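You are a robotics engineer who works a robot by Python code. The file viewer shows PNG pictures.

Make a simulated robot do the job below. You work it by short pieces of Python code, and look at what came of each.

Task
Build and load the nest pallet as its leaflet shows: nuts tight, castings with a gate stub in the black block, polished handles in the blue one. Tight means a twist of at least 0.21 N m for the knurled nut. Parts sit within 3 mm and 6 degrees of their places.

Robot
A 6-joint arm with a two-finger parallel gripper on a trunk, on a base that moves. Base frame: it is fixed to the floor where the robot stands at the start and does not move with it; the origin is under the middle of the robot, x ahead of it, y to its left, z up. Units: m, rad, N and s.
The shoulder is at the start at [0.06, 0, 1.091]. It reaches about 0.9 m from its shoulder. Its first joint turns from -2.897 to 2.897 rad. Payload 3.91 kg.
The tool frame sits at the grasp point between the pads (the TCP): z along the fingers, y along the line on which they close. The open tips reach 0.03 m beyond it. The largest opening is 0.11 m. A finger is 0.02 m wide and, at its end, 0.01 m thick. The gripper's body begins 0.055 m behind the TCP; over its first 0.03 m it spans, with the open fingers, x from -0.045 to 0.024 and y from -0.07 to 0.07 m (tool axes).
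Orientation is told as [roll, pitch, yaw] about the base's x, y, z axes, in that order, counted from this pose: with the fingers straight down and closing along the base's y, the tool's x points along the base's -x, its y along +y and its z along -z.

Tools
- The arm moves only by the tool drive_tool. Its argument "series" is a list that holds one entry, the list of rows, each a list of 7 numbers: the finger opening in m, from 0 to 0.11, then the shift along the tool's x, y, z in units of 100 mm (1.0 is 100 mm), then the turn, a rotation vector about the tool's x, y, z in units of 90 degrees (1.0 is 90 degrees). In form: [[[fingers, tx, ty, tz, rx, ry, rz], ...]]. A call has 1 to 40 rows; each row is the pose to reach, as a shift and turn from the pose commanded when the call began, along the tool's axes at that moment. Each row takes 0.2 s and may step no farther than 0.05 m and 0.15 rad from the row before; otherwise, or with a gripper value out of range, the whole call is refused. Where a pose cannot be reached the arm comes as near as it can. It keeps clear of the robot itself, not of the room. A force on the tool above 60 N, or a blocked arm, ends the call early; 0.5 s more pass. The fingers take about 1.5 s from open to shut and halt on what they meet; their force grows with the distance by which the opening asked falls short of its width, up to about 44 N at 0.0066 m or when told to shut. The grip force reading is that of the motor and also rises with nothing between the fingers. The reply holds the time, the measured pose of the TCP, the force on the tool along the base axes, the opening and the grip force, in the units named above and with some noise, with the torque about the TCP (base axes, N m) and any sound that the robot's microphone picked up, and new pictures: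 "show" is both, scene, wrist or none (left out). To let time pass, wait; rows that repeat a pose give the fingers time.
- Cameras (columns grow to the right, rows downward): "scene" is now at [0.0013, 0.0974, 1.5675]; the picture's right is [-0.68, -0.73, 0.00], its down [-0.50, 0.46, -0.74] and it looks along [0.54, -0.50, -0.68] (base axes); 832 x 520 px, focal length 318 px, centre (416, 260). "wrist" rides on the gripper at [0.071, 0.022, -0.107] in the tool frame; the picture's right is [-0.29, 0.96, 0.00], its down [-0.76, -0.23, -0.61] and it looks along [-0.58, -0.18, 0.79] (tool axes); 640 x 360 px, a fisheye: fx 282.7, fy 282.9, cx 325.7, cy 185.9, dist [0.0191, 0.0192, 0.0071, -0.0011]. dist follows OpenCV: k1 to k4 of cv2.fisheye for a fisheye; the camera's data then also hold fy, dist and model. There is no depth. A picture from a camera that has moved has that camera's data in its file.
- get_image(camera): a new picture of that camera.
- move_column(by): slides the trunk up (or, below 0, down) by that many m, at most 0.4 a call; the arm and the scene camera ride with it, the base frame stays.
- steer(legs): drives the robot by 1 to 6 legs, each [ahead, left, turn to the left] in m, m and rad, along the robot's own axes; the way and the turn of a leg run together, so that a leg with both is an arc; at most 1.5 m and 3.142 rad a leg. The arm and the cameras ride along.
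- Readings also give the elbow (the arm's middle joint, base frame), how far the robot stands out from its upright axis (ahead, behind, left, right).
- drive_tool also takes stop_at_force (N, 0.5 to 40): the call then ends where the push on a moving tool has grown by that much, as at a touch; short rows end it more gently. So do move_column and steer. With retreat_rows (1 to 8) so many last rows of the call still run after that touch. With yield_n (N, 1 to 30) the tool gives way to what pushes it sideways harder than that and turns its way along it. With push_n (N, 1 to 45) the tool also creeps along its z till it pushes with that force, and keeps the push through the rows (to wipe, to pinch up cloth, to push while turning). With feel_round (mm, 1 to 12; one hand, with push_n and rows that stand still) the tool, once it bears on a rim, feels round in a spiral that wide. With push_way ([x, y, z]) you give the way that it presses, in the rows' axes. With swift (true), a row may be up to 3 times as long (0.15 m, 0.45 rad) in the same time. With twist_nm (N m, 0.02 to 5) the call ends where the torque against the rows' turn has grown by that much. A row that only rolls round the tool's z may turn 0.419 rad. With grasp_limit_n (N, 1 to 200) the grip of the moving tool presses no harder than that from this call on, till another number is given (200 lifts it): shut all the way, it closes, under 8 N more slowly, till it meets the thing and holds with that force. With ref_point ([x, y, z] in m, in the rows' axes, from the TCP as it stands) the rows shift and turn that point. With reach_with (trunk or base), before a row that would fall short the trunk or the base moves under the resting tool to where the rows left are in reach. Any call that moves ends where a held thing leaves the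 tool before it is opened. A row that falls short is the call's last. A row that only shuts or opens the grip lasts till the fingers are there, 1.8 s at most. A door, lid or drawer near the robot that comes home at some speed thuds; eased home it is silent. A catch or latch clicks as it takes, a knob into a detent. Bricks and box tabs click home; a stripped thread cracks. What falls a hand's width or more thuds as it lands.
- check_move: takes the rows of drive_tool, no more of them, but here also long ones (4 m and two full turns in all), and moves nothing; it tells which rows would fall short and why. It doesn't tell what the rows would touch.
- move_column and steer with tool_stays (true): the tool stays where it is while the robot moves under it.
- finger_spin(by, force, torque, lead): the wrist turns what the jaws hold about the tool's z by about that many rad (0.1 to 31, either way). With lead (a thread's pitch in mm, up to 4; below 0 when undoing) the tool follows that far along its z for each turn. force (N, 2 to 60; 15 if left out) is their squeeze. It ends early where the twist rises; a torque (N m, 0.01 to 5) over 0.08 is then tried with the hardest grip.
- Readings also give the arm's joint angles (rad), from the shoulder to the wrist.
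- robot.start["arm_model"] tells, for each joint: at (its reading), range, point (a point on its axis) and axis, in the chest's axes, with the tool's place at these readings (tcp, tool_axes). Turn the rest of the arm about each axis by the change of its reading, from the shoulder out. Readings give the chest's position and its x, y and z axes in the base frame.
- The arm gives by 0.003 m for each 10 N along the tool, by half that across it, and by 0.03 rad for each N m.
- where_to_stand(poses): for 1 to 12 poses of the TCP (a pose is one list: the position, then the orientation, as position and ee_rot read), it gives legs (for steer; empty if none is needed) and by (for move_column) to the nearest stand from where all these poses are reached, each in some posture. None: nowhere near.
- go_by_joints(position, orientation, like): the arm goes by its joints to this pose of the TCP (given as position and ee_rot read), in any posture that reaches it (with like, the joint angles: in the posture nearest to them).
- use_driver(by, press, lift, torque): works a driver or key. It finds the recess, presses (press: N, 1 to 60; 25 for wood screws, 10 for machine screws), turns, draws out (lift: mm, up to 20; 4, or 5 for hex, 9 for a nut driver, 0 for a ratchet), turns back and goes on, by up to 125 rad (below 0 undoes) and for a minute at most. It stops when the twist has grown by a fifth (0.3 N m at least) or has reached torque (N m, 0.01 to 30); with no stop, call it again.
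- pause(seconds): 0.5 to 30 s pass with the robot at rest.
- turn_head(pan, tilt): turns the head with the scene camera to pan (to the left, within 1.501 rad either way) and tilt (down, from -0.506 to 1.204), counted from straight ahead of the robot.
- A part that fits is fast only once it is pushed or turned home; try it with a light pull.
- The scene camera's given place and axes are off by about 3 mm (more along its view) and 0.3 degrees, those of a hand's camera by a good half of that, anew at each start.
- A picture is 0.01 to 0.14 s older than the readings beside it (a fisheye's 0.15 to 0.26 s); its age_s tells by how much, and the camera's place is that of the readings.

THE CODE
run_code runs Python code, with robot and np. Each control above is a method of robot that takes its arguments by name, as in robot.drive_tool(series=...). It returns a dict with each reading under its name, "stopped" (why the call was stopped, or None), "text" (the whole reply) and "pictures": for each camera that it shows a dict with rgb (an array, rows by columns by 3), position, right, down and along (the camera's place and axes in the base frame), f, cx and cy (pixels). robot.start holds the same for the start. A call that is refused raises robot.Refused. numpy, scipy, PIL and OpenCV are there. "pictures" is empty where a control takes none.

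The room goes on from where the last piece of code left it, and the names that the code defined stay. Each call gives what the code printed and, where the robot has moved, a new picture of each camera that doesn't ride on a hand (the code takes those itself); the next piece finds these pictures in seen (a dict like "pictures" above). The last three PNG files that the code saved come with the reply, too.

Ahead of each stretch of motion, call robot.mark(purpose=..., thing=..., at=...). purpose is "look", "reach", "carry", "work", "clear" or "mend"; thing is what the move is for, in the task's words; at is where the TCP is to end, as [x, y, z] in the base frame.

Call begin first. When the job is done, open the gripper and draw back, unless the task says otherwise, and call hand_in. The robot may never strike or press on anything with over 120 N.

Request:
begin()

```text
The code runs in /workdir/runs/start0.
time_s: 0.0
position: [0.4047, 0.2157, 1.2073]
ee_rot: [-0.001, 0.0, 0.0]
ft_force: [-0.4, 0.6, 0.5]
torque: [0.01, 0.0, -0.03]
grip_width: 0.1101
gripper_force: 0.2
joint angles: [-0.557, 0.278, 0.0, 1.312, 0.0, 1.552, 0.557]
elbow: [0.1203, 0.036, 1.4491]
trunk travel left (down, up): [-0.531, 0.059]
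robot x, y, heading: [-0.0033, -0.0014, -0.002]
stands out: [0.459, 0.296, 0.296, 0.296]
chest position: [0.0006, 0.0012, 1.0904]
chest axes: [[1.0, 0.0, -0.0004], [0.0, 1.0, -0.0008], [0.0004, 0.0008, 1.0]]
head pan, tilt: [-0.752, 0.745]
at 0 s; pictures: scene
```

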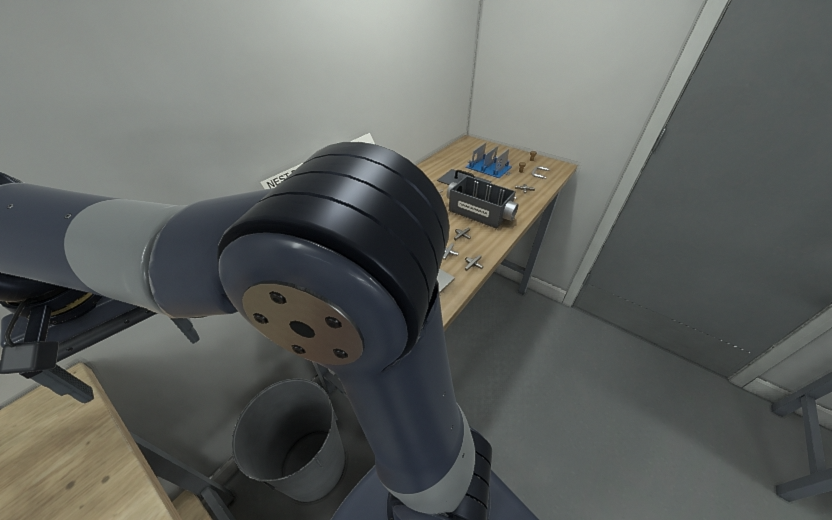

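```python
import pprint
s=robot.start
for k,v in s.items():
    if k=='pictures':
        for c,p in v.items():
            print(c,{kk:(vv if kk!='rgb' else vv.shape) for kk,vv in p.items()})
    else:
        print(k,':',v)
print([m for m in dir(robot) if not m.startswith('_')])
from PIL import Image
r=robot.get_image(camera='wrist')
print(r.keys())
p=r['pictures']['wrist']
print({kk:(vv if kk!='rgb' else vv.shape) for kk,vv in p.items()})
Image.fromarray(p['rgb']).save('w0.png')
im=Image.fromarray(s['pictures']['scene']['rgb']).crop((400,120,600,320)).resize((1000,1000),Image.LANCZOS);im.save('s0.png')
```

```text
stopped : None
text : time_s: 0.0
position: [0.4047, 0.2157, 1.2073]
ee_rot: [-0.001, 0.0, 0.0]
ft_force: [-0.4, 0.6, 0.5]
torque: [0.01, 0.0, -0.03]
grip_width: 0.1101
gripper_force: 0.2
joint angles: [-0.557, 0.278, 0.0, 1.312, 0.0, 1.552, 0.557]
elbow: [0.1203, 0.036, 1.4491]
trunk travel left (down, up): [-0.531, 0.059]
robot x, y, heading: [-0.0033, -0.0014, -0.002]
stands out: [0.459, 0.296, 0.296, 0.296]
chest position: [0.0006, 0.0012, 1.0904]
chest axes: [[1.0, 0.0, -0.0004], [0.0, 1.0, -0.0008], [0.0004, 0.0008, 1.0]]
head pan, tilt: [-0.752, 0.745]
time_s : 0.0
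position : [0.4047, 0.2157, 1.2073]
ee_rot : [-0.001, 0.0, 0.0]
ft_force : [-0.4, 0.6, 0.5]
torque : [0.01, 0.0, -0.03]
grip_width : 0.1101
gripper_force : 0.2
joint angles : [-0.557, 0.278, 0.0, 1.312, 0.0, 1.552, 0.557]
elbow : [0.1203, 0.036, 1.4491]
trunk travel left (down, up) : [-0.531, 0.059]
robot x, y, heading : [-0.0033, -0.0014, -0.002]
stands out : [0.459, 0.296, 0.296, 0.296]
chest position : [0.0006, 0.0012, 1.0904]
chest axes : [[1.0, 0.0, -0.0004], [0.0, 1.0, -0.0008], [0.0004, 0.0008, 1.0]]
head pan, tilt : [-0.752, 0.745]
scene {'position': array([1.3000e-03, 9.7400e-02, 1.5675e+00]), 'right': array([-0.6828, -0.7306,  0.0009]), 'down': array([-0.4954,  0.4621, -0.7355]), 'along': array([ 0.537 , -0.5026, -0.6775]), 'f': 317.7, 'cx': 416.0, 'cy': 260.0, 'age_s': 0.025, 'rgb': (520, 832, 3)}
wrist {'position': array([0.334 , 0.238 , 1.3141]), 'right': array([ 2.902e-01,  9.570e-01, -6.000e-04]), 'down': array([ 0.7593, -0.2299,  0.6088]), 'along': array([ 0.5825, -0.1771, -0.7933]), 'f': 282.7, 'cx': 325.7, 'cy': 185.9, 'fy': 282.9, 'dist': array([ 0.0191,  0.0192,  0.0071, -0.0011]), 'model': 'fisheye', 'age_s': 0.181, 'rgb': (360, 640, 3)}
arm_model : {'at': [-0.55641, 0.27803, 0.0, 1.31196, 0.0, 1.55177, 0.55641], 'range': [[-2.86234, 2.86234], [-1.46608, 2.05949], [0.0, 0.0], [0.03491, 2.6529], [-2.86234, 2.86234], [-2.00713, 2.00713], [-3.00197, 3.00197]], 'point': [[0.0597, -0.0008, -0.1654], [0.0596, -0.0009, 0.0002], [0.085, 0.0148, 0.1052], [0.1198, 0.0363, 0.3585], [0.2106, 0.0928, 0.3265], [0.4046, 0.2135, 0.3223], [0.4046, 0.2135, 0.2523]], 'axis': [[0.0004, 0.0008, -1.0], [-0.5281, 0.8492, 0.0005], [0.0, 0.0, 0.0], [-0.5281, 0.8492, 0.0005], [0.849, 0.528, -0.0184], [-0.5281, 0.8492, 0.0005], [0.0003, 0.0007, -1.0]], 'slides': [False, False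, False, False, False, False, False], 'tcp': [0.4047, 0.2136, 0.1173], 'tool_axes': [[-1.0, -0.0001, -0.0003], [-0.0001, 1.0, 0.0007], [0.0003, 0.0007, -1.0]]}
['Refused', 'start']
dict_keys(['stopped', 'text', 'taken', 'pictures'])
{'position': array([0.334 , 0.238 , 1.3141]), 'right': array([ 2.902e-01,  9.570e-01, -6.000e-04]), 'down': array([ 0.7593, -0.2299,  0.6088]), 'along': array([ 0.5825, -0.1771, -0.7933]), 'f': 282.7, 'cx': 325.7, 'cy': 185.9, 'fy': 282.9, 'dist': array([ 0.0191,  0.0192,  0.0071, -0.0011]), 'model': 'fisheye', 'age_s': 0.181, 'rgb': (360, 640, 3)}
at 0 s; pictures: w0.png, s0.png
```

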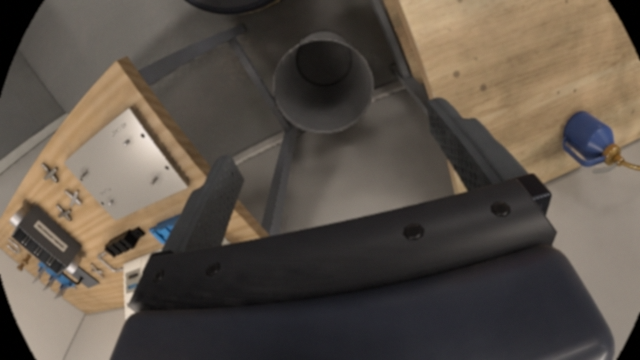

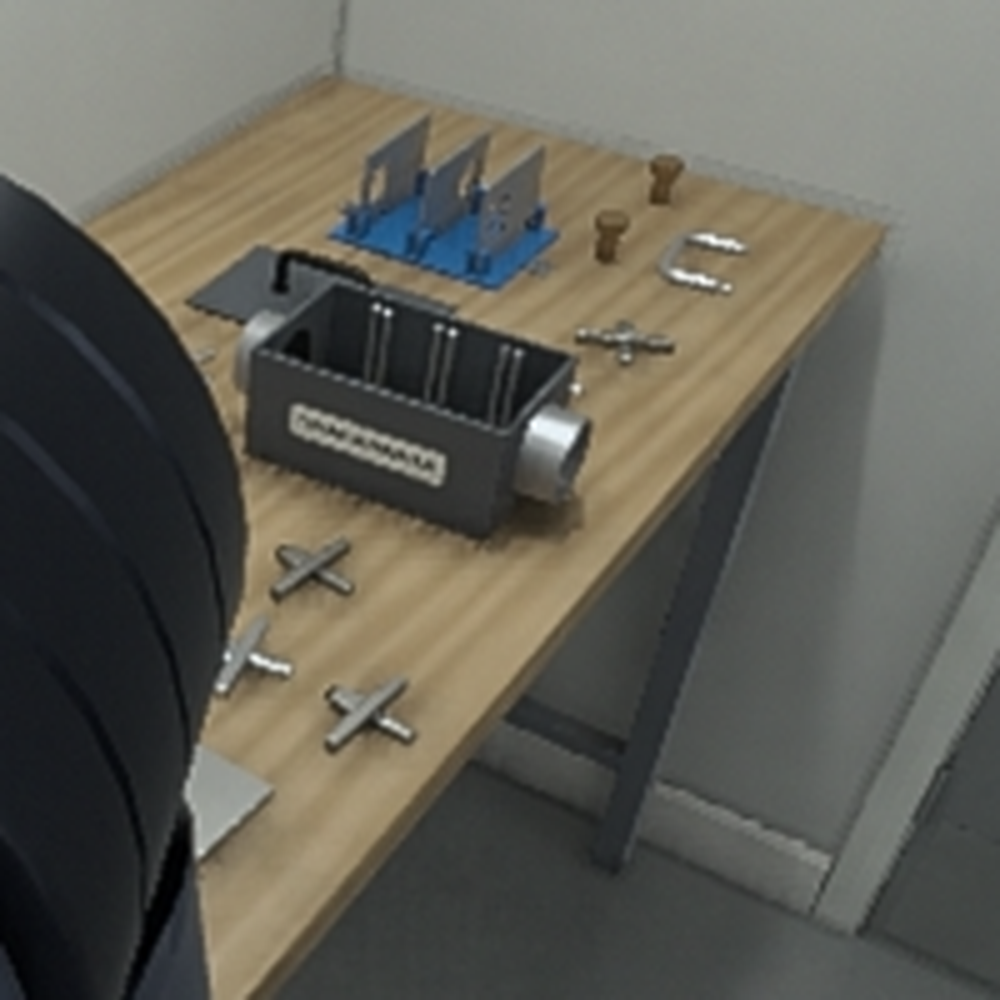

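```python
import numpy as np, cv2
from PIL import Image, ImageDraw
from scipy.spatial.transform import Rotation as Rot
np.set_printoptions(precision=4,suppress=True,linewidth=150)
def camR(p): return np.array([p['right'],p['down'],p['along']]).T
def ray(p,u,v):
    if p.get('model')=='fisheye':
        x=(u-p['cx'])/p['f']; y=(v-p['cy'])/p['fy']; td=np.hypot(x,y); k=p['dist']; t=td
        for _ in range(20):
            f=t*(1+k[0]*t**2+k[1]*t**4+k[2]*t**6+k[3]*t**8)-td
            t-=f/(1+3*k[0]*t**2+5*k[1]*t**4+7*k[2]*t**6+9*k[3]*t**8)
        d=np.array([np.sin(t)*x/max(td,1e-9),np.sin(t)*y/max(td,1e-9),np.cos(t)])
    else:
        d=np.array([(u-p['cx'])/p['f'],(v-p['cy'])/p['f'],1.])
    d=camR(p)@d
    return d/np.linalg.norm(d)
def proj(p,X):
    X=np.asarray(X,float); c=(X-np.array(p['position']))@camR(p)
    if p.get('model')=='fisheye':
        r=np.hypot(c[...,0],c[...,1]); t=np.arctan2(r,c[...,2]); k=p['dist']
        td=t*(1+k[0]*t**2+k[1]*t**4+k[2]*t**6+k[3]*t**8); r=np.maximum(r,1e-9)
        return np.stack([p['cx']+p['f']*td*c[...,0]/r,p['cy']+p['fy']*td*c[...,1]/r],-1)
    return np.stack([p['cx']+p['f']*c[...,0]/c[...,2],p['cy']+p['f']*c[...,1]/c[...,2]],-1)
def onz(p,u,v,z):
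    d=ray(p,u,v); o=np.array(p['position']); return o+d*(z-o[2])/d[2]
def tri(obs):
    A=np.zeros((3,3));b=np.zeros(3)
    for p,u,v in obs:
        d=ray(p,u,v);M=np.eye(3)-np.outer(d,d);A+=M;b+=M@np.array(p['position'])
    X=np.linalg.solve(A,b)
    return X,[np.round(proj(p,X)-[u,v],1) for p,u,v in obs]
def crop(p,box,scale,name,grid=None):
    im=Image.fromarray(p['rgb']).crop(box)
    im=im.resize((int(im.width*scale),int(im.height*scale)),Image.BICUBIC)
    if grid:
        d=ImageDraw.Draw(im)
        for u in range((box[0]//grid+1)*grid,box[2],grid):
            x=(u-box[0]+.5)*scale; d.line([(x,0),(x,8)],fill=(255,0,0)); d.text((x+2,8),str(u),fill=(255,255,0))
        for v in range((box[1]//grid+1)*grid,box[3],grid):
            y=(v-box[1]+.5)*scale; d.line([(0,y),(8,y)],fill=(255,0,0)); d.text((10,y-4),str(v),fill=(255,255,0))
    im.save(name); return im
S0=robot.start['pictures']['scene']; W0=p
print(tri([(S0,473.5,262.5),(W0,51,172)]))
print(tri([(S0,462.5,233.5),(W0,65,212)]))
print(tri([(S0,454.5,278.5),(W0,68,158)]))
crop(W0,(0,40,280,340),3.5,'w0c.png',20)
for z in (0.75,0.8,0.85,0.9):
    print(z,[onz(W0,*q,z) for q in [(126,57),(270,236),(130,108),(188,185),(118,220),(68,158)]], [onz(S0,*q,z) for q in [(577,166),(467,135),(445,325)]])
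```

```text
(array([ 0.4074, -0.5319,  0.8809]), [array([0.3, 1.6]), array([-0.4,  2. ])])
(array([ 0.5296, -0.6214,  0.8795]), [array([0.3, 1.4]), array([-0.2,  1.7])])
(array([ 0.4029, -0.4388,  0.8739]), [array([0.4, 2.6]), array([-0.7,  3.2])])
0.75 [array([ 0.2742, -0.2081,  0.75  ]), array([ 0.8804, -0.1019,  0.75  ]), array([ 0.3835, -0.2725,  0.75  ]), array([ 0.6371, -0.2444,  0.75  ]), array([ 0.6829, -0.6108,  0.75  ]), array([ 0.4151, -0.6153,  0.75  ])] [array([ 0.6019, -1.699 ,  0.75  ]), array([ 1.3126, -1.5919,  0.75  ]), array([ 0.3699, -0.3714,  0.75  ])]
0.8 [array([ 0.2795, -0.1685,  0.8   ]), array([ 0.832 , -0.0718,  0.8   ]), array([ 0.3791, -0.2273,  0.8   ]), array([ 0.6102, -0.2016,  0.8   ]), array([ 0.652 , -0.5355,  0.8   ]), array([ 0.4079, -0.5396,  0.8   ])] [array([ 0.5652, -1.5891,  0.8   ]), array([ 1.2324, -1.4885,  0.8   ]), array([ 0.3474, -0.3427,  0.8   ])]
0.85 [array([ 0.2848, -0.129 ,  0.85  ]), array([ 0.7836, -0.0417,  0.85  ]), array([ 0.3747, -0.182 ,  0.85  ]), array([ 0.5834, -0.1588,  0.85  ]), array([ 0.6211, -0.4603,  0.85  ]), array([ 0.4007, -0.464 ,  0.85  ])] [array([ 0.5285, -1.4793,  0.85  ]), array([ 1.1522, -1.3852,  0.85  ]), array([ 0.3248, -0.314 ,  0.85  ])]
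0.9 [array([ 0.2901, -0.0895,  0.9   ]), array([ 0.7351, -0.0115,  0.9   ]), array([ 0.3703, -0.1368,  0.9   ]), array([ 0.5565, -0.1161,  0.9   ]), array([ 0.5901, -0.3851,  0.9   ]), array([ 0.3935, -0.3884,  0.9   ])] [array([ 0.4917, -1.3694,  0.9   ]), array([ 1.072 , -1.2819,  0.9   ]), array([ 0.3023, -0.2854,  0.9   ])]
at 0 s; pictures: w0c.png
```

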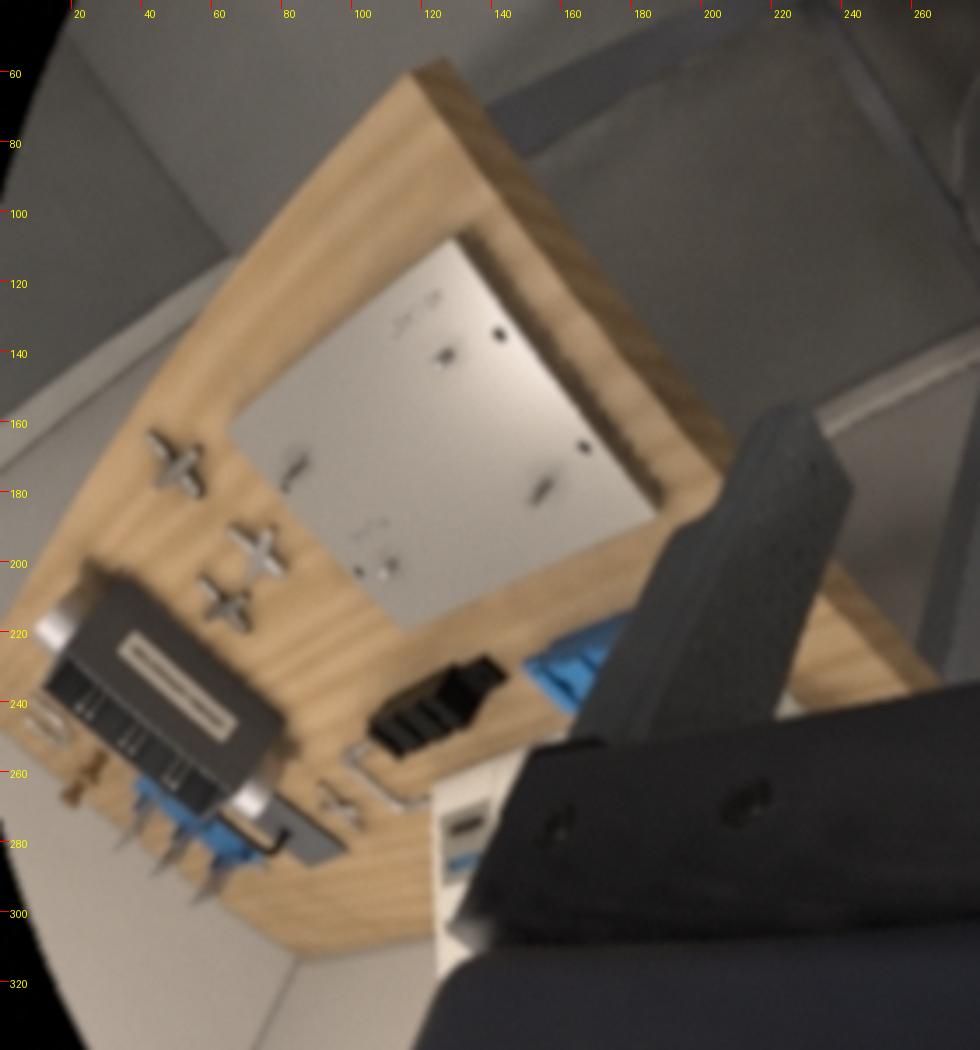

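```python
print('near leg foot',onz(W0,238,30,0),'far leg foot',onz(S0,522,293,0))
print('base outline in wrist', [onz(W0,*q,0.25) for q in [(185,0),(230,13),(280,0)]])
print('base outline in scene', [onz(S0,*q,0.3) for q in [(332,518),(375,466),(492,472),(538,518)]])
print('leaflet low corner',onz(W0,123,263,0.87))
for nm,q in dict(nut1=(521.5,172),nut2=(532.5,160),cross=(525,188.5),u=(541,172),box=(497,227)).items(): print(nm,onz(S0,*q,0.87))
for nm,q in dict(black=(125,243),blue=(165,230),cross=(97,270),key=(102,255)).items(): print(nm,onz(W0,*q,0.88))
crop(S0,(200,330,560,520),3,'s0c.png',20)
crop(W0,(100,0,420,180),3,'w0c.png',20)
```

```text
near leg foot [ 0.3358 -0.177   0.    ] far leg foot [ 0.5374 -1.3552 -0.    ]
base outline in wrist [array([ 0.1444, -0.2441,  0.25  ]), array([ 0.2646, -0.1018,  0.25  ]), array([0.2884, 0.0848, 0.25  ])]
base outline in scene [array([0.3147, 0.1628, 0.3   ]), array([ 0.3349, -0.0219,  0.3   ]), array([ 0.048, -0.303,  0.3  ]), array([-0.1255, -0.3083,  0.3   ])]
leaflet low corner [ 0.7715 -0.5846  0.87  ]
nut1 [ 0.6605 -1.189   0.87  ]
nut2 [ 0.6939 -1.3362  0.87  ]
cross [ 0.566  -1.0712  0.87  ]
u [ 0.5988 -1.2552  0.87  ]
box [ 0.4823 -0.758   0.87  ]
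black [ 0.6833 -0.469   0.88  ]
blue [ 0.6693 -0.2853  0.88  ]
cross [ 0.7779 -0.749   0.88  ]
key [ 0.7123 -0.6304  0.88  ]
at 0 s; pictures: s0c.png, w0c.png
```

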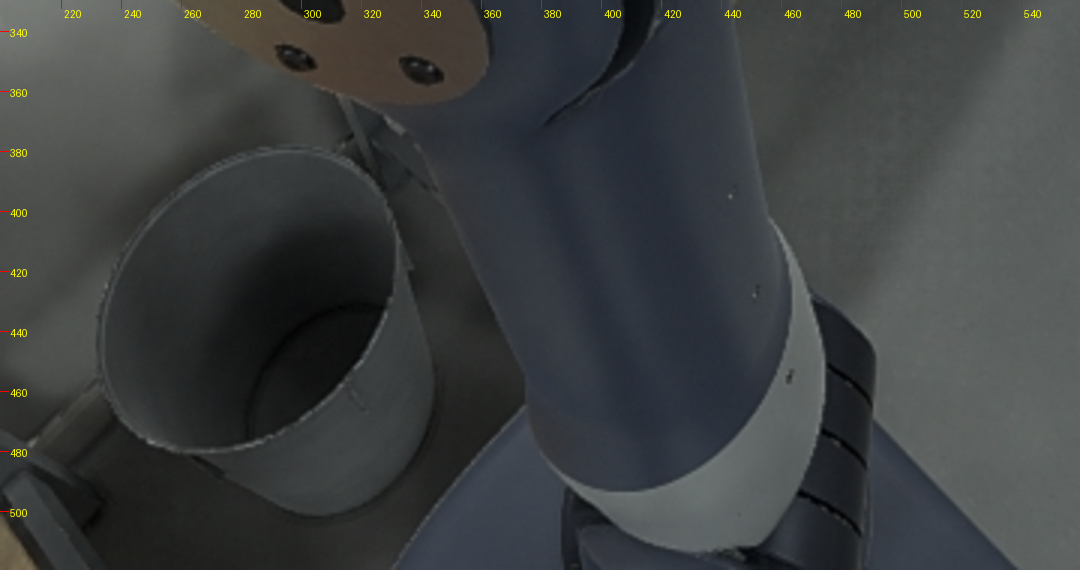

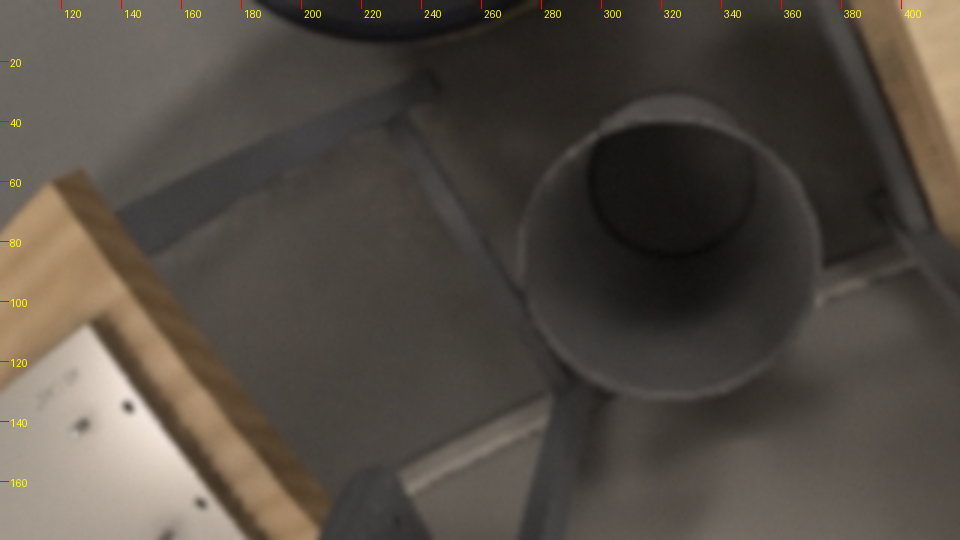

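```python
R0=np.diag([-1.,1,-1])
def e2R(e): return Rot.from_euler('xyz',e).as_matrix()@R0
def R2e(R): return Rot.from_matrix(R@R0.T).as_euler('xyz')
def RZ(yaw,pitch=0,roll=0): return e2R([roll,pitch,yaw])
ST={}
def upd(r,quiet=False):
    if 'position' in r:
        ST['P']=np.array(r['position'],float); ST['R']=e2R(r['ee_rot']); ST['r']=r
    if not quiet:
        print('t',r.get('time_s'),'pos',r.get('position'),'rot',r.get('ee_rot'),'F',r.get('ft_force'),'T',r.get('torque'),'w',r.get('grip_width'),'gf',r.get('gripper_force'),'stop',r.get('stopped'))
        known=('time_s','position','ee_rot','ft_force','torque','grip_width','gripper_force','elbow','trunk travel','stands out','chest','head pan','robot x')
        for l in r['text'].split('\n'):
            if not l.startswith(known): print('   ',l)
    return r
upd(robot.start,True); ST['g']=0.11
def row(P,R,g,P0=None,Rr=None):
    P0=ST['P'] if P0 is None else P0; Rr=ST['R'] if Rr is None else Rr
    return [float(g)]+list(map(float,Rr.T@(np.asarray(P)-P0)/0.1))+list(map(float,Rot.from_matrix(Rr.T@R).as_rotvec()/(np.pi/2)))
def plan(wps,step=0.042,astep=0.13,blend=0.04,P0=None,Rr=None,g0=None,ease=True):
    """wps: list of (P,R or None,g or None); rounded corners, eased ends"""
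    P0=ST['P'] if P0 is None else P0; Rr=ST['R'] if Rr is None else Rr
    Ps=[P0];Rs=[Rr];gs=[ST['g'] if g0 is None else g0]
    for P,R,g in wps:
        Ps.append(np.asarray(P,float));Rs.append(Rs[-1] if R is None else R);gs.append(gs[-1] if g is None else g)
    cost=[max(np.linalg.norm(Ps[i+1]-Ps[i])/step,Rot.from_matrix(Rs[i].T@Rs[i+1]).magnitude()/astep,1e-3) for i in range(len(Ps)-1)]
    cum=np.r_[0,np.cumsum(cost)]
    def at(s):
        s=min(max(s,0),cum[-1]); i=min(np.searchsorted(cum,s,'right')-1,len(cost)-1); f=(s-cum[i])/cost[i]
        return Ps[i]+(Ps[i+1]-Ps[i])*f, Rs[i]@Rot.from_rotvec(Rot.from_matrix(Rs[i].T@Rs[i+1]).as_rotvec()*f).as_matrix(), gs[i]+(gs[i+1]-gs[i])*f
    def atb(s):
        for i in range(1,len(Ps)-1):
            b=min(blend/step,cost[i-1]/2,cost[i]/2)
            if b>1e-6 and abs(s-cum[i])<b:
                t=(s-cum[i]+b)/(2*b); A=at(cum[i]-b)[0];C=at(cum[i]+b)[0]
                _,R,g=at(s); return (1-t)**2*A+2*t*(1-t)*Ps[i]+t*t*C,R,g
        return at(s)
    L=cum[-1]
    if ease and L>2:
        n=int(np.ceil(L+1.4)); w=np.ones(n); w[0]=.55; w[-1]=.35; w[-2]=min(w[-2],.7)
    else:
        n=max(1,int(np.ceil(L))); w=np.ones(n)
    ss=np.cumsum(w)/w.sum()*L
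    return [atb(s) for s in ss]
def drive(poses,quiet=False,hold=0,**kw):
    poses=list(poses)+[poses[-1]]*hold
    P0,Rr=ST['P'],ST['R']
    while poses:
        ch=poses[:40];poses=poses[40:]
        k=dict(kw)
        if poses: k.pop('show',None)
        r=robot.drive_tool(series=[[row(P,R,g,P0,Rr) for P,R,g in ch]],**k)
        ST['g']=ch[-1][2]; P0,Rr=ch[-1][0],ch[-1][1]; ST['cP'],ST['cR']=P0,Rr
        upd(r,quiet or bool(poses))
        if r['stopped']: break
    return r
def check(poses):
    r=robot.check_move(series=[[row(P,R,g) for P,R,g in poses]]); print(r['text']); return r
def snap(cam,name=None,scale=1):
    p=robot.get_image(camera=cam)['pictures'][cam]
    if name:
        im=Image.fromarray(p['rgb'])
        if scale!=1: im=im.resize((int(im.width*scale),int(im.height*scale)),Image.BICUBIC)
        im.save(name)
    return p
robot.mark(purpose='look',thing='leaflet and nest pallet',at=[0.37,-0.27,1.207])
r=upd(robot.steer(legs=[[-0.04,-0.55,0.17]]))
print(r['text'])
S1=r['pictures']['scene']
W1=snap('wrist','w1.png',2)
```

```text
t 3.2 pos [0.3707, -0.2688, 1.2076] rot [-0.001, 0.002, 0.158] F [0.5, 0.4, -0.2] T [-0.03, 0.03, -0.03] w 0.1101 gf 0.0 stop None
    joint angles: [-0.557, 0.279, 0.0, 1.311, 0.0, 1.553, 0.557]
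time_s: 3.2
position: [0.3707, -0.2688, 1.2076]
ee_rot: [-0.001, 0.002, 0.158]
ft_force: [0.5, 0.4, -0.2]
torque: [-0.03, 0.03, -0.03]
grip_width: 0.1101
gripper_force: 0.0
joint angles: [-0.557, 0.279, 0.0, 1.311, 0.0, 1.553, 0.557]
elbow: [0.1174, -0.493, 1.449]
trunk travel left (down, up): [-0.531, 0.059]
robot x, y, heading: [0.0027, -0.5472, 0.154]
stands out: [0.459, 0.296, 0.296, 0.296]
chest position: [0.0054, -0.5444, 1.0917]
chest axes: [[0.9876, 0.1571, -0.0004], [-0.1571, 0.9876, -0.0012], [0.0002, 0.0012, 1.0]]
head pan, tilt: [-0.752, 0.745]
at 3 s; pictures: scene, w1.png
```

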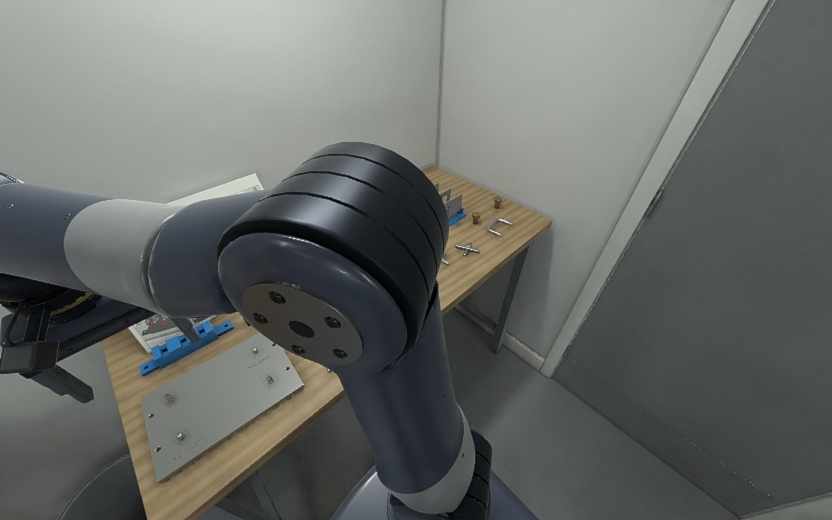

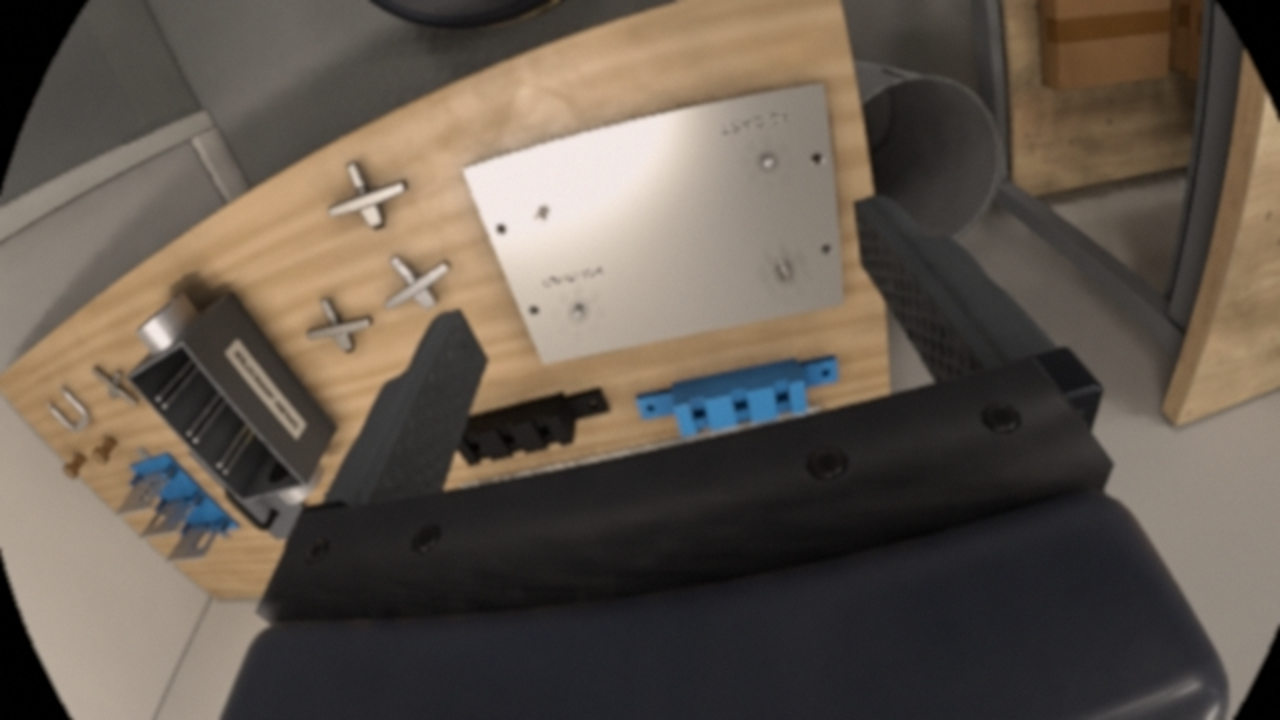

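```python
robot.mark(purpose='look',thing='leaflet and loose parts',at=[0.46,-0.88,1.17])
ps=plan([([0.48,-0.56,1.19],None,None),([0.46,-0.88,1.17],RZ(0.0),None)],blend=0.2,step=0.046)
check(ps)
r=drive(ps)
W2=snap('wrist','w2.png',2)
r=upd(robot.turn_head(pan=0.05,tilt=0.70))
S2=r['pictures']['scene']
print({k:v for k,v in S2.items() if k!='rgb'})
```

```text
every row is in reach
t 7.6 pos [0.4591, -0.8818, 1.17] rot [0.0, 0.001, 0.0] F [0.7, -0.2, 0.1] T [0.01, 0.04, -0.01] w 0.1101 gf 0.1 stop None
    joint angles: [0.874, 0.625, 0.0, 0.941, 0.0, 1.576, -0.717]
    joints allow a turn about the tool's z of: [3.665, -2.269]
t 9.1 pos [0.4591, -0.8818, 1.17] rot [0.0, 0.001, 0.0] F [-0.3, 0.3, 0.6] T [0.0, -0.02, -0.01] w 0.1101 gf 0.0 stop None
    joint angles: [0.874, 0.625, 0.0, 0.941, 0.0, 1.576, -0.717]
{'position': array([ 0.0045, -0.3872,  1.5713]), 'right': array([ 0.2064, -0.9785, -0.0005]), 'down': array([-0.6319, -0.1329, -0.7636]), 'along': array([ 0.7471,  0.1579, -0.6457]), 'f': 317.7, 'cx': 416.0, 'cy': 260.0, 'age_s': 0.018}
at 9 s; pictures: scene, w2.png
```

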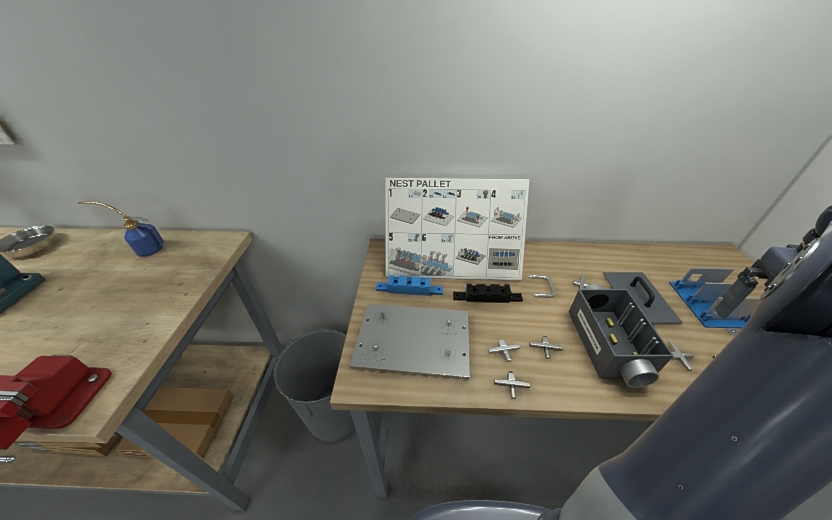

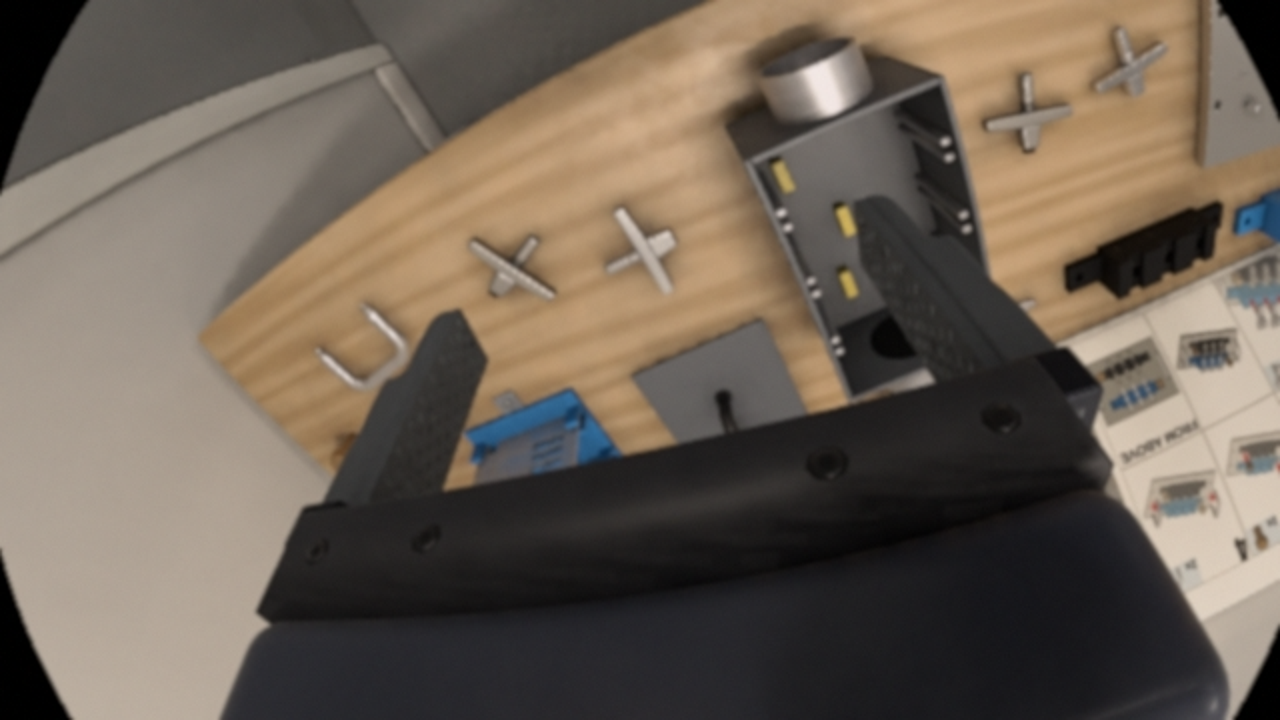

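```python
def avg(cam,n=6):
    ps=[robot.get_image(camera=cam)['pictures'][cam] for _ in range(n)]
    p=dict(ps[-1]); p['rgb']=np.clip(np.mean([q['rgb'].astype(float) for q in ps],0)+.5,0,255).astype(np.uint8)
    p['position']=np.mean([q['position'] for q in ps],0)
    return p
S2=avg('scene',8); W2=avg('wrist',6)
crop(S2,(380,172,536,284),8,'a.png')
crop(S2,(340,262,600,412),5,'b.png',20)
```

```text
at 9 s; pictures: a.png, b.png
```

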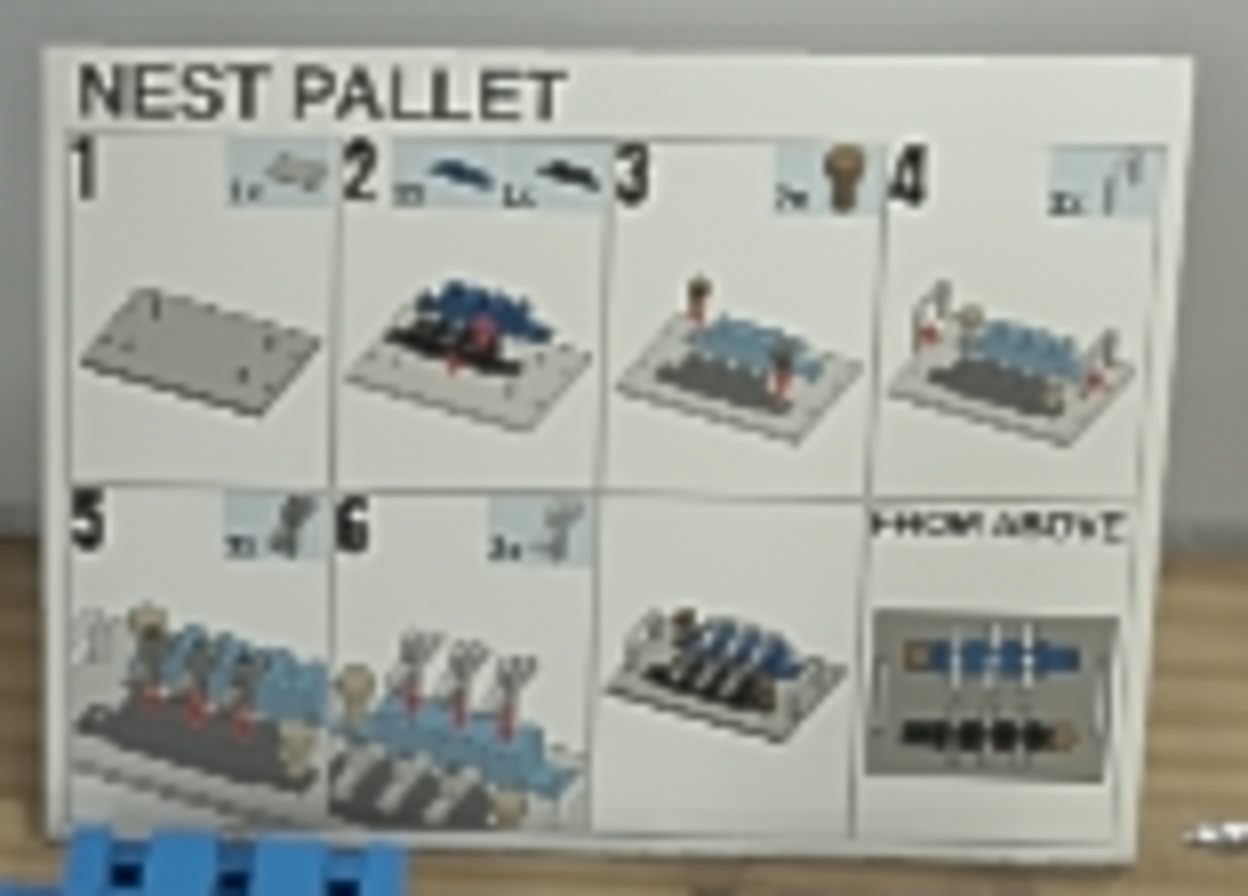

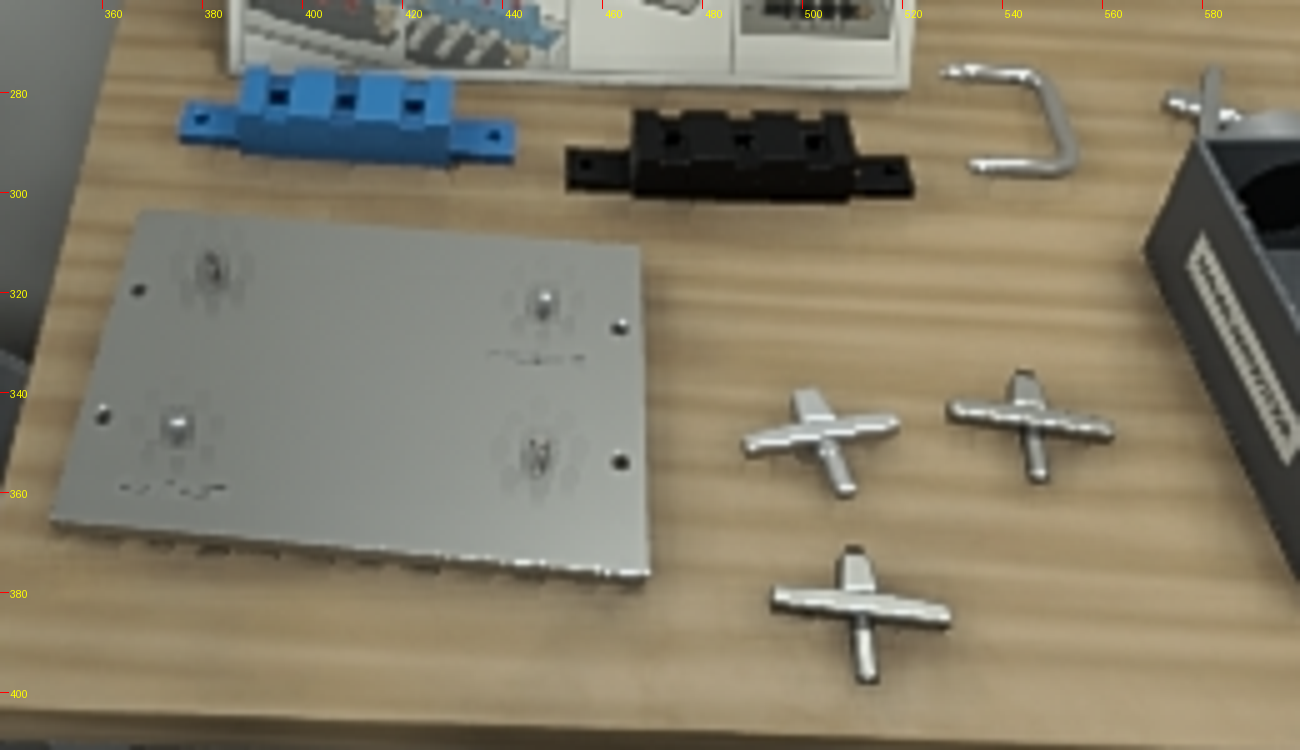

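```python
import time
crop(W1,(220,30,440,230),5,'a.png',10)
crop(S1,(125,305,325,490),5.5,'b.png',10)
crop(W2,(140,80,360,250),5.5,'c.png',10)
```

```text
at 9 s; pictures: a.png, b.png, c.png
```

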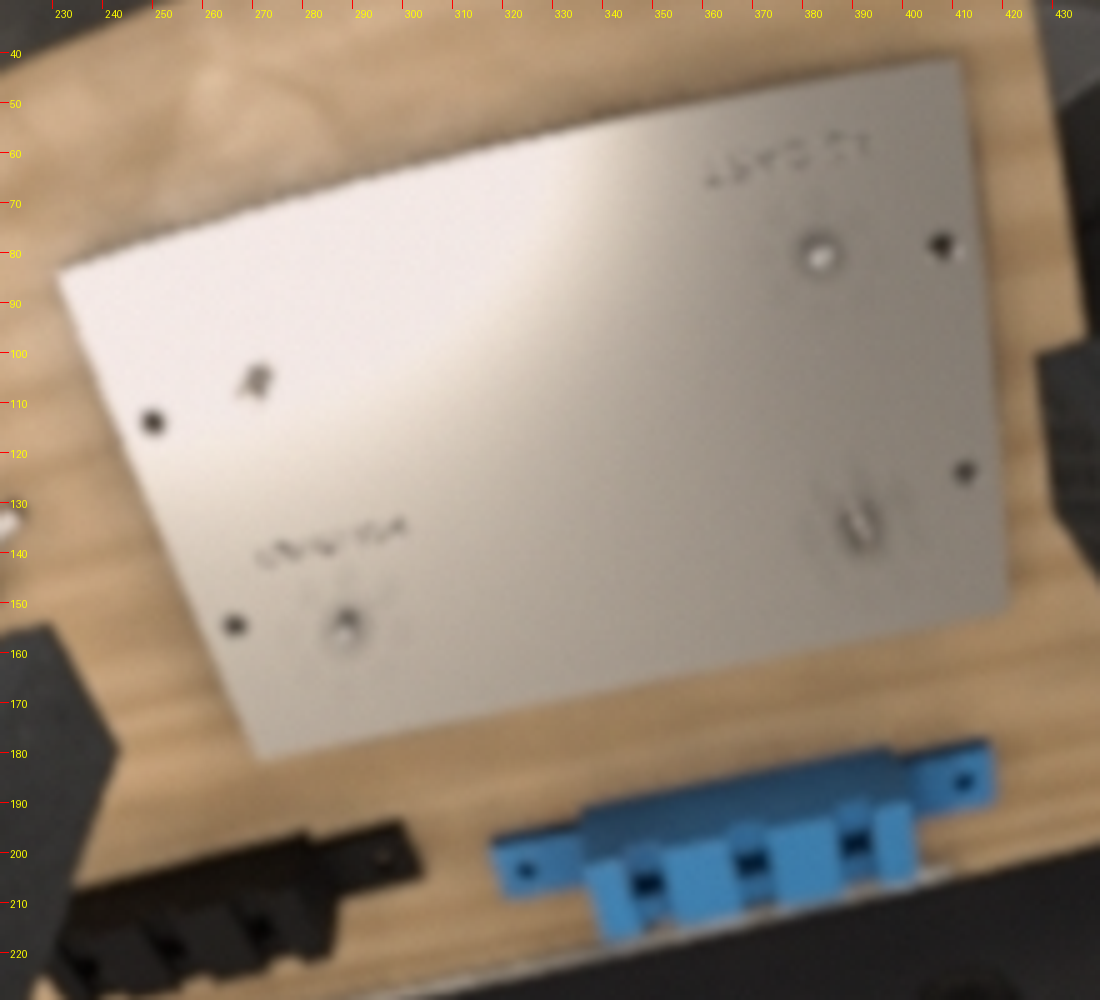

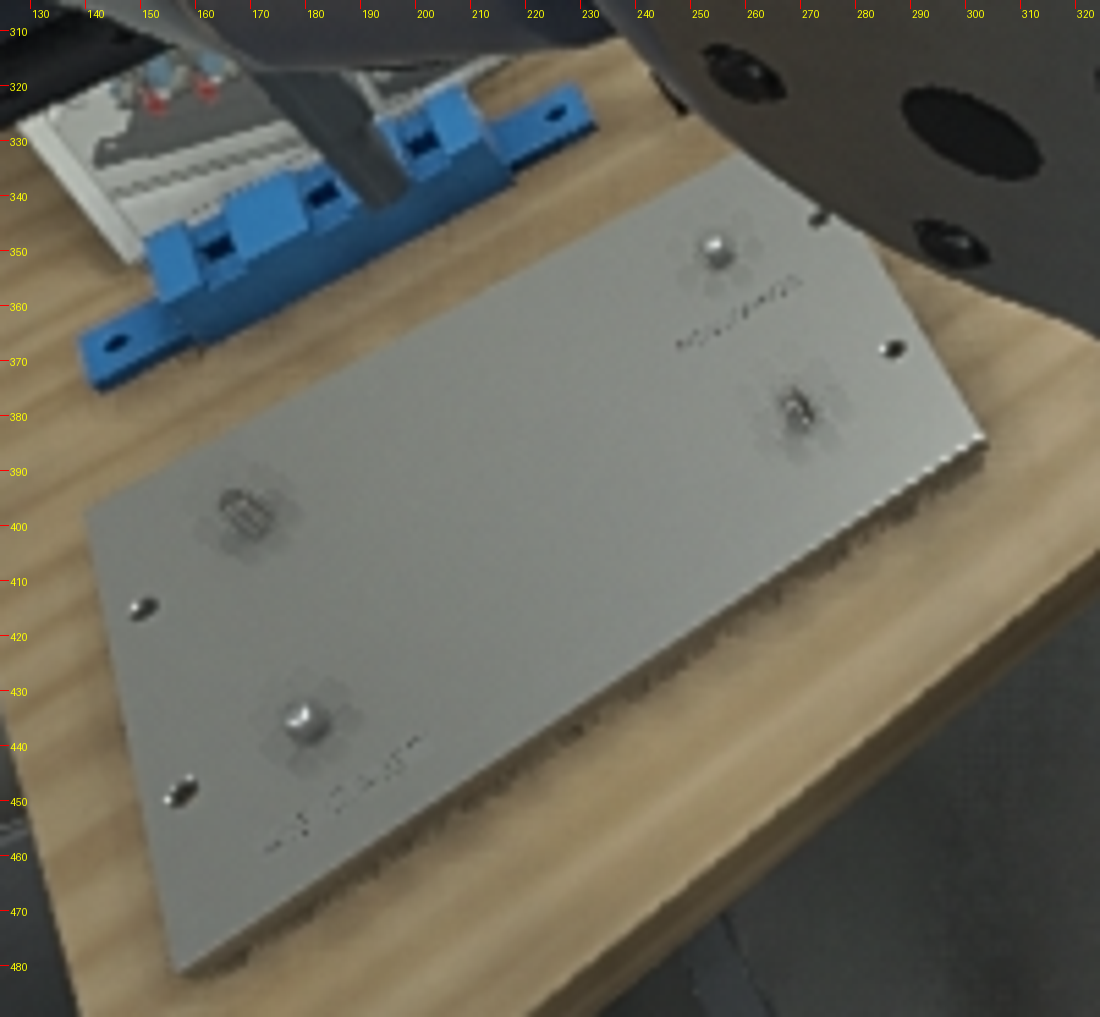

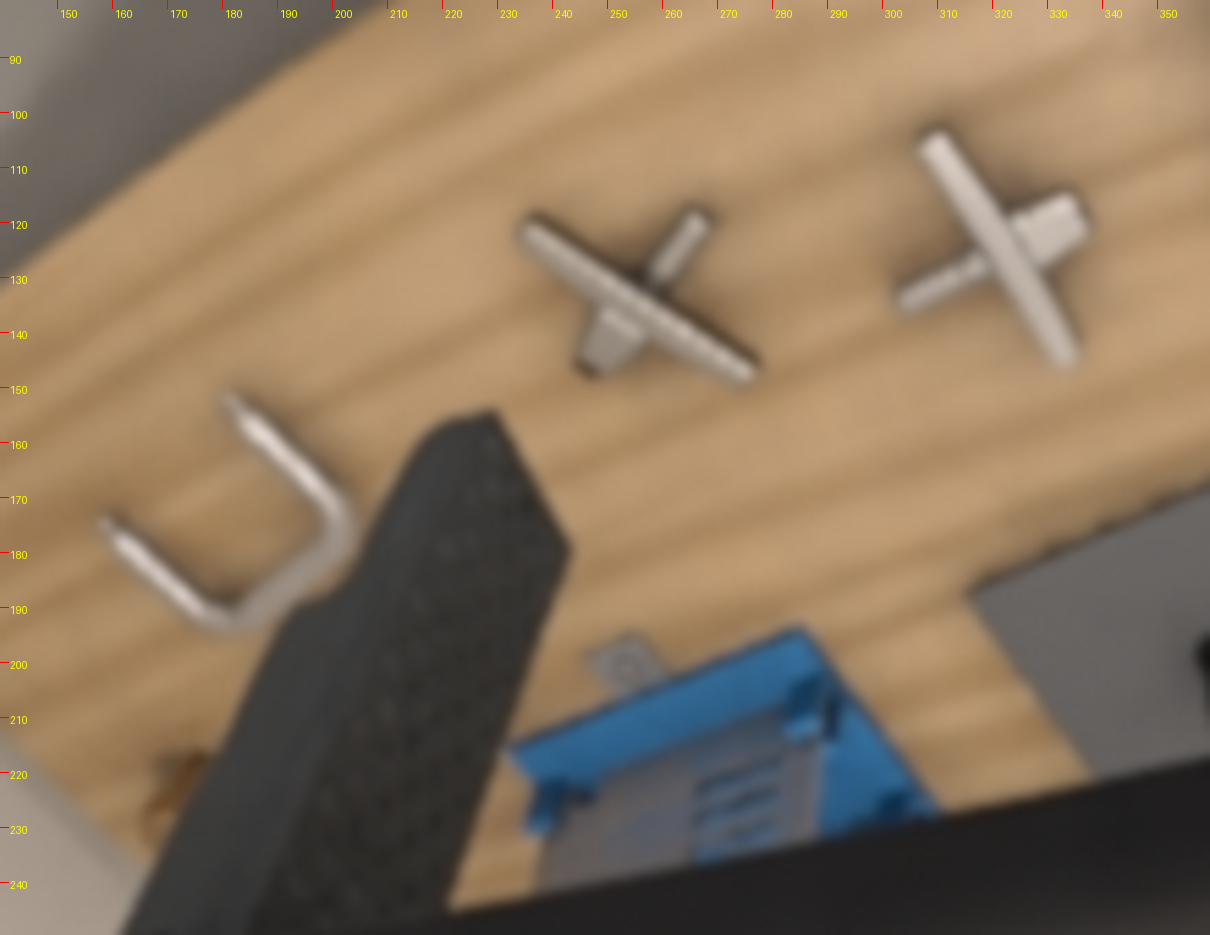

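```python
from scipy.optimize import least_squares
PIC=dict(S0=S0,S1=S1,S2=S2,W0=W0,W1=W1,W2=W2)
OBS=[]
def add(pic,box,scale,**pts):
    for k,(x,y) in pts.items():
        OBS[:]=[o for o in OBS if not(o[0]==pic and o[1]==k)]
        OBS.append((pic,k,box[0]+x/scale-.5,box[1]+y/scale-.5))
add('W1',(220,30),5,cFR=(57,270),cFL=(960,57),cBL=(1010,608),cBR=(258,762),hFR=(153,422),hBR=(235,625),hFL=(943,245),hBL=(964,472),bR=(527,871),bL=(964,782),pR=(648,884),pM=(751,863),pL=(856,843),kL=(383,856))
add('S1',(125,305),5.5,cFL=(178,972),cFR=(985,437),cBL=(85,512),cBR=(738,152),hFL=(181,793),hBL=(143,608),hFR=(892,349),hBR=(819,218),bL=(117,343),bR=(556,114),pL=(218,246),pM=(321,194),pR=(423,143))
add('S2',(340,262),5,cFL=(50,520),cFR=(650,573),cBL=(138,211),cBR=(640,246),hFL=(102,415),hBL=(138,290),hFR=(620,461),hBR=(619,327),bL=(202,119),bR=(494,136),pL=(279,96),pM=(346,101),pR=(414,105),kL=(585,164),kR=(891,171))
CAL=dict(S=np.zeros(6),W=np.zeros(6))
def cor(p,c=None):
    if c is None: c=CAL['W' if p.get('model')=='fisheye' else 'S']
    q=dict(p); R=camR(p); U,_,Vt=np.linalg.svd(R); R=U@Vt
    q['position']=np.array(p['position'])+R@c[:3]
    R=R@Rot.from_rotvec(c[3:6]).as_matrix(); q['right'],q['down'],q['along']=R.T
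    return q
def bundle(verbose=True):
    names=sorted({o[1] for o in OBS if sum(x[1]==o[1] for x in OBS)>=2})
    X0=np.array([tri([(cor(PIC[o[0]]),o[2],o[3]) for o in OBS if o[1]==n])[0] for n in names])
    ob=[o for o in OBS if o[1] in names]
    def f(x):
        cs={k:cor(p,x[:6] if k[0]=='S' else x[6:12]) for k,p in PIC.items()}; X=x[12:].reshape(-1,3)
        r=[(proj(cs[o[0]],X[names.index(o[1])])-o[2:])/0.4 for o in ob]
        return np.r_[np.ravel(r),x[:3]/.003,x[3:6]/.005,x[6:9]/.0018,x[9:12]/.003]
    s=least_squares(f,np.r_[CAL['S'],CAL['W'],X0.ravel()],loss='soft_l1')
    CAL['S'],CAL['W']=s.x[:6],s.x[6:12]
    P=dict(zip(names,s.x[12:].reshape(-1,3)))
    if verbose:
        print(CAL,'rms px',np.sqrt(np.mean(s.fun[:-12]**2))*.4)
        for n in names: print(n,P[n])
    return P
PT=bundle()
for a,b in [('hFL','hFR'),('hBL','hBR'),('hFL','hBL'),('hFR','hBR'),('cFL','cFR'),('cFL','cBL'),('bL','bR'),('pL','pR')]:
    d=PT[b]-PT[a]; print(a,b,np.linalg.norm(d[:2]).round(4),np.degrees(np.arctan2(d[1],d[0])).round(2))
c=cor(S2)
print('leaflet bottom',onz(c,385.5,276,0.868),onz(c,521,279,0.868))
c1=cor(S1); print('leaflet top right',tri([(c,528.5,179),(c1,255.5,174),(cor(S0),370.5,133.5)]))
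```

```text
{'S': array([-0.001 ,  0.0012,  0.001 , -0.0059, -0.0033,  0.0041]), 'W': array([-0.0007,  0.001 ,  0.    , -0.0034,  0.0001, -0.001 ])} rms px 0.8875496014005861
bL [ 0.6385 -0.1386  0.8963]
bR [ 0.6615 -0.3114  0.8939]
cBL [ 0.5632 -0.1246  0.8947]
cBR [ 0.555  -0.3855  0.9466]
cFL [ 0.3703 -0.1443  0.894 ]
cFR [ 0.3982 -0.4232  0.8953]
hBL [ 0.5044 -0.1446  0.9013]
hBR [ 0.5335 -0.3968  0.8974]
hFL [ 0.427  -0.1512  0.8993]
hFR [ 0.4534 -0.4045  0.8986]
kL [ 0.6449 -0.3661  0.8969]
pL [ 0.646  -0.1851  0.9168]
pM [ 0.6464 -0.2254  0.9207]
pR [ 0.6548 -0.2643  0.9168]
hFL hFR 0.2546 -84.06
hBL hBR 0.2539 -83.4
hFL hBL 0.0776 4.94
hFR hBR 0.0805 5.47
cFL cFR 0.2802 -84.3
cFL cBL 0.1939 5.85
bL bR 0.1743 -82.4
pL pR 0.0797 -83.65
leaflet bottom [ 0.7089 -0.1334  0.868 ] [ 0.7816 -0.558   0.868 ]
leaflet top right (array([ 0.9017, -0.5278,  1.1461]), [array([0.2, 1. ]), array([-0.5, -0.2]), array([-0.2, -0.6])])
at 9 s; pictures: none, as the robot has not moved
```

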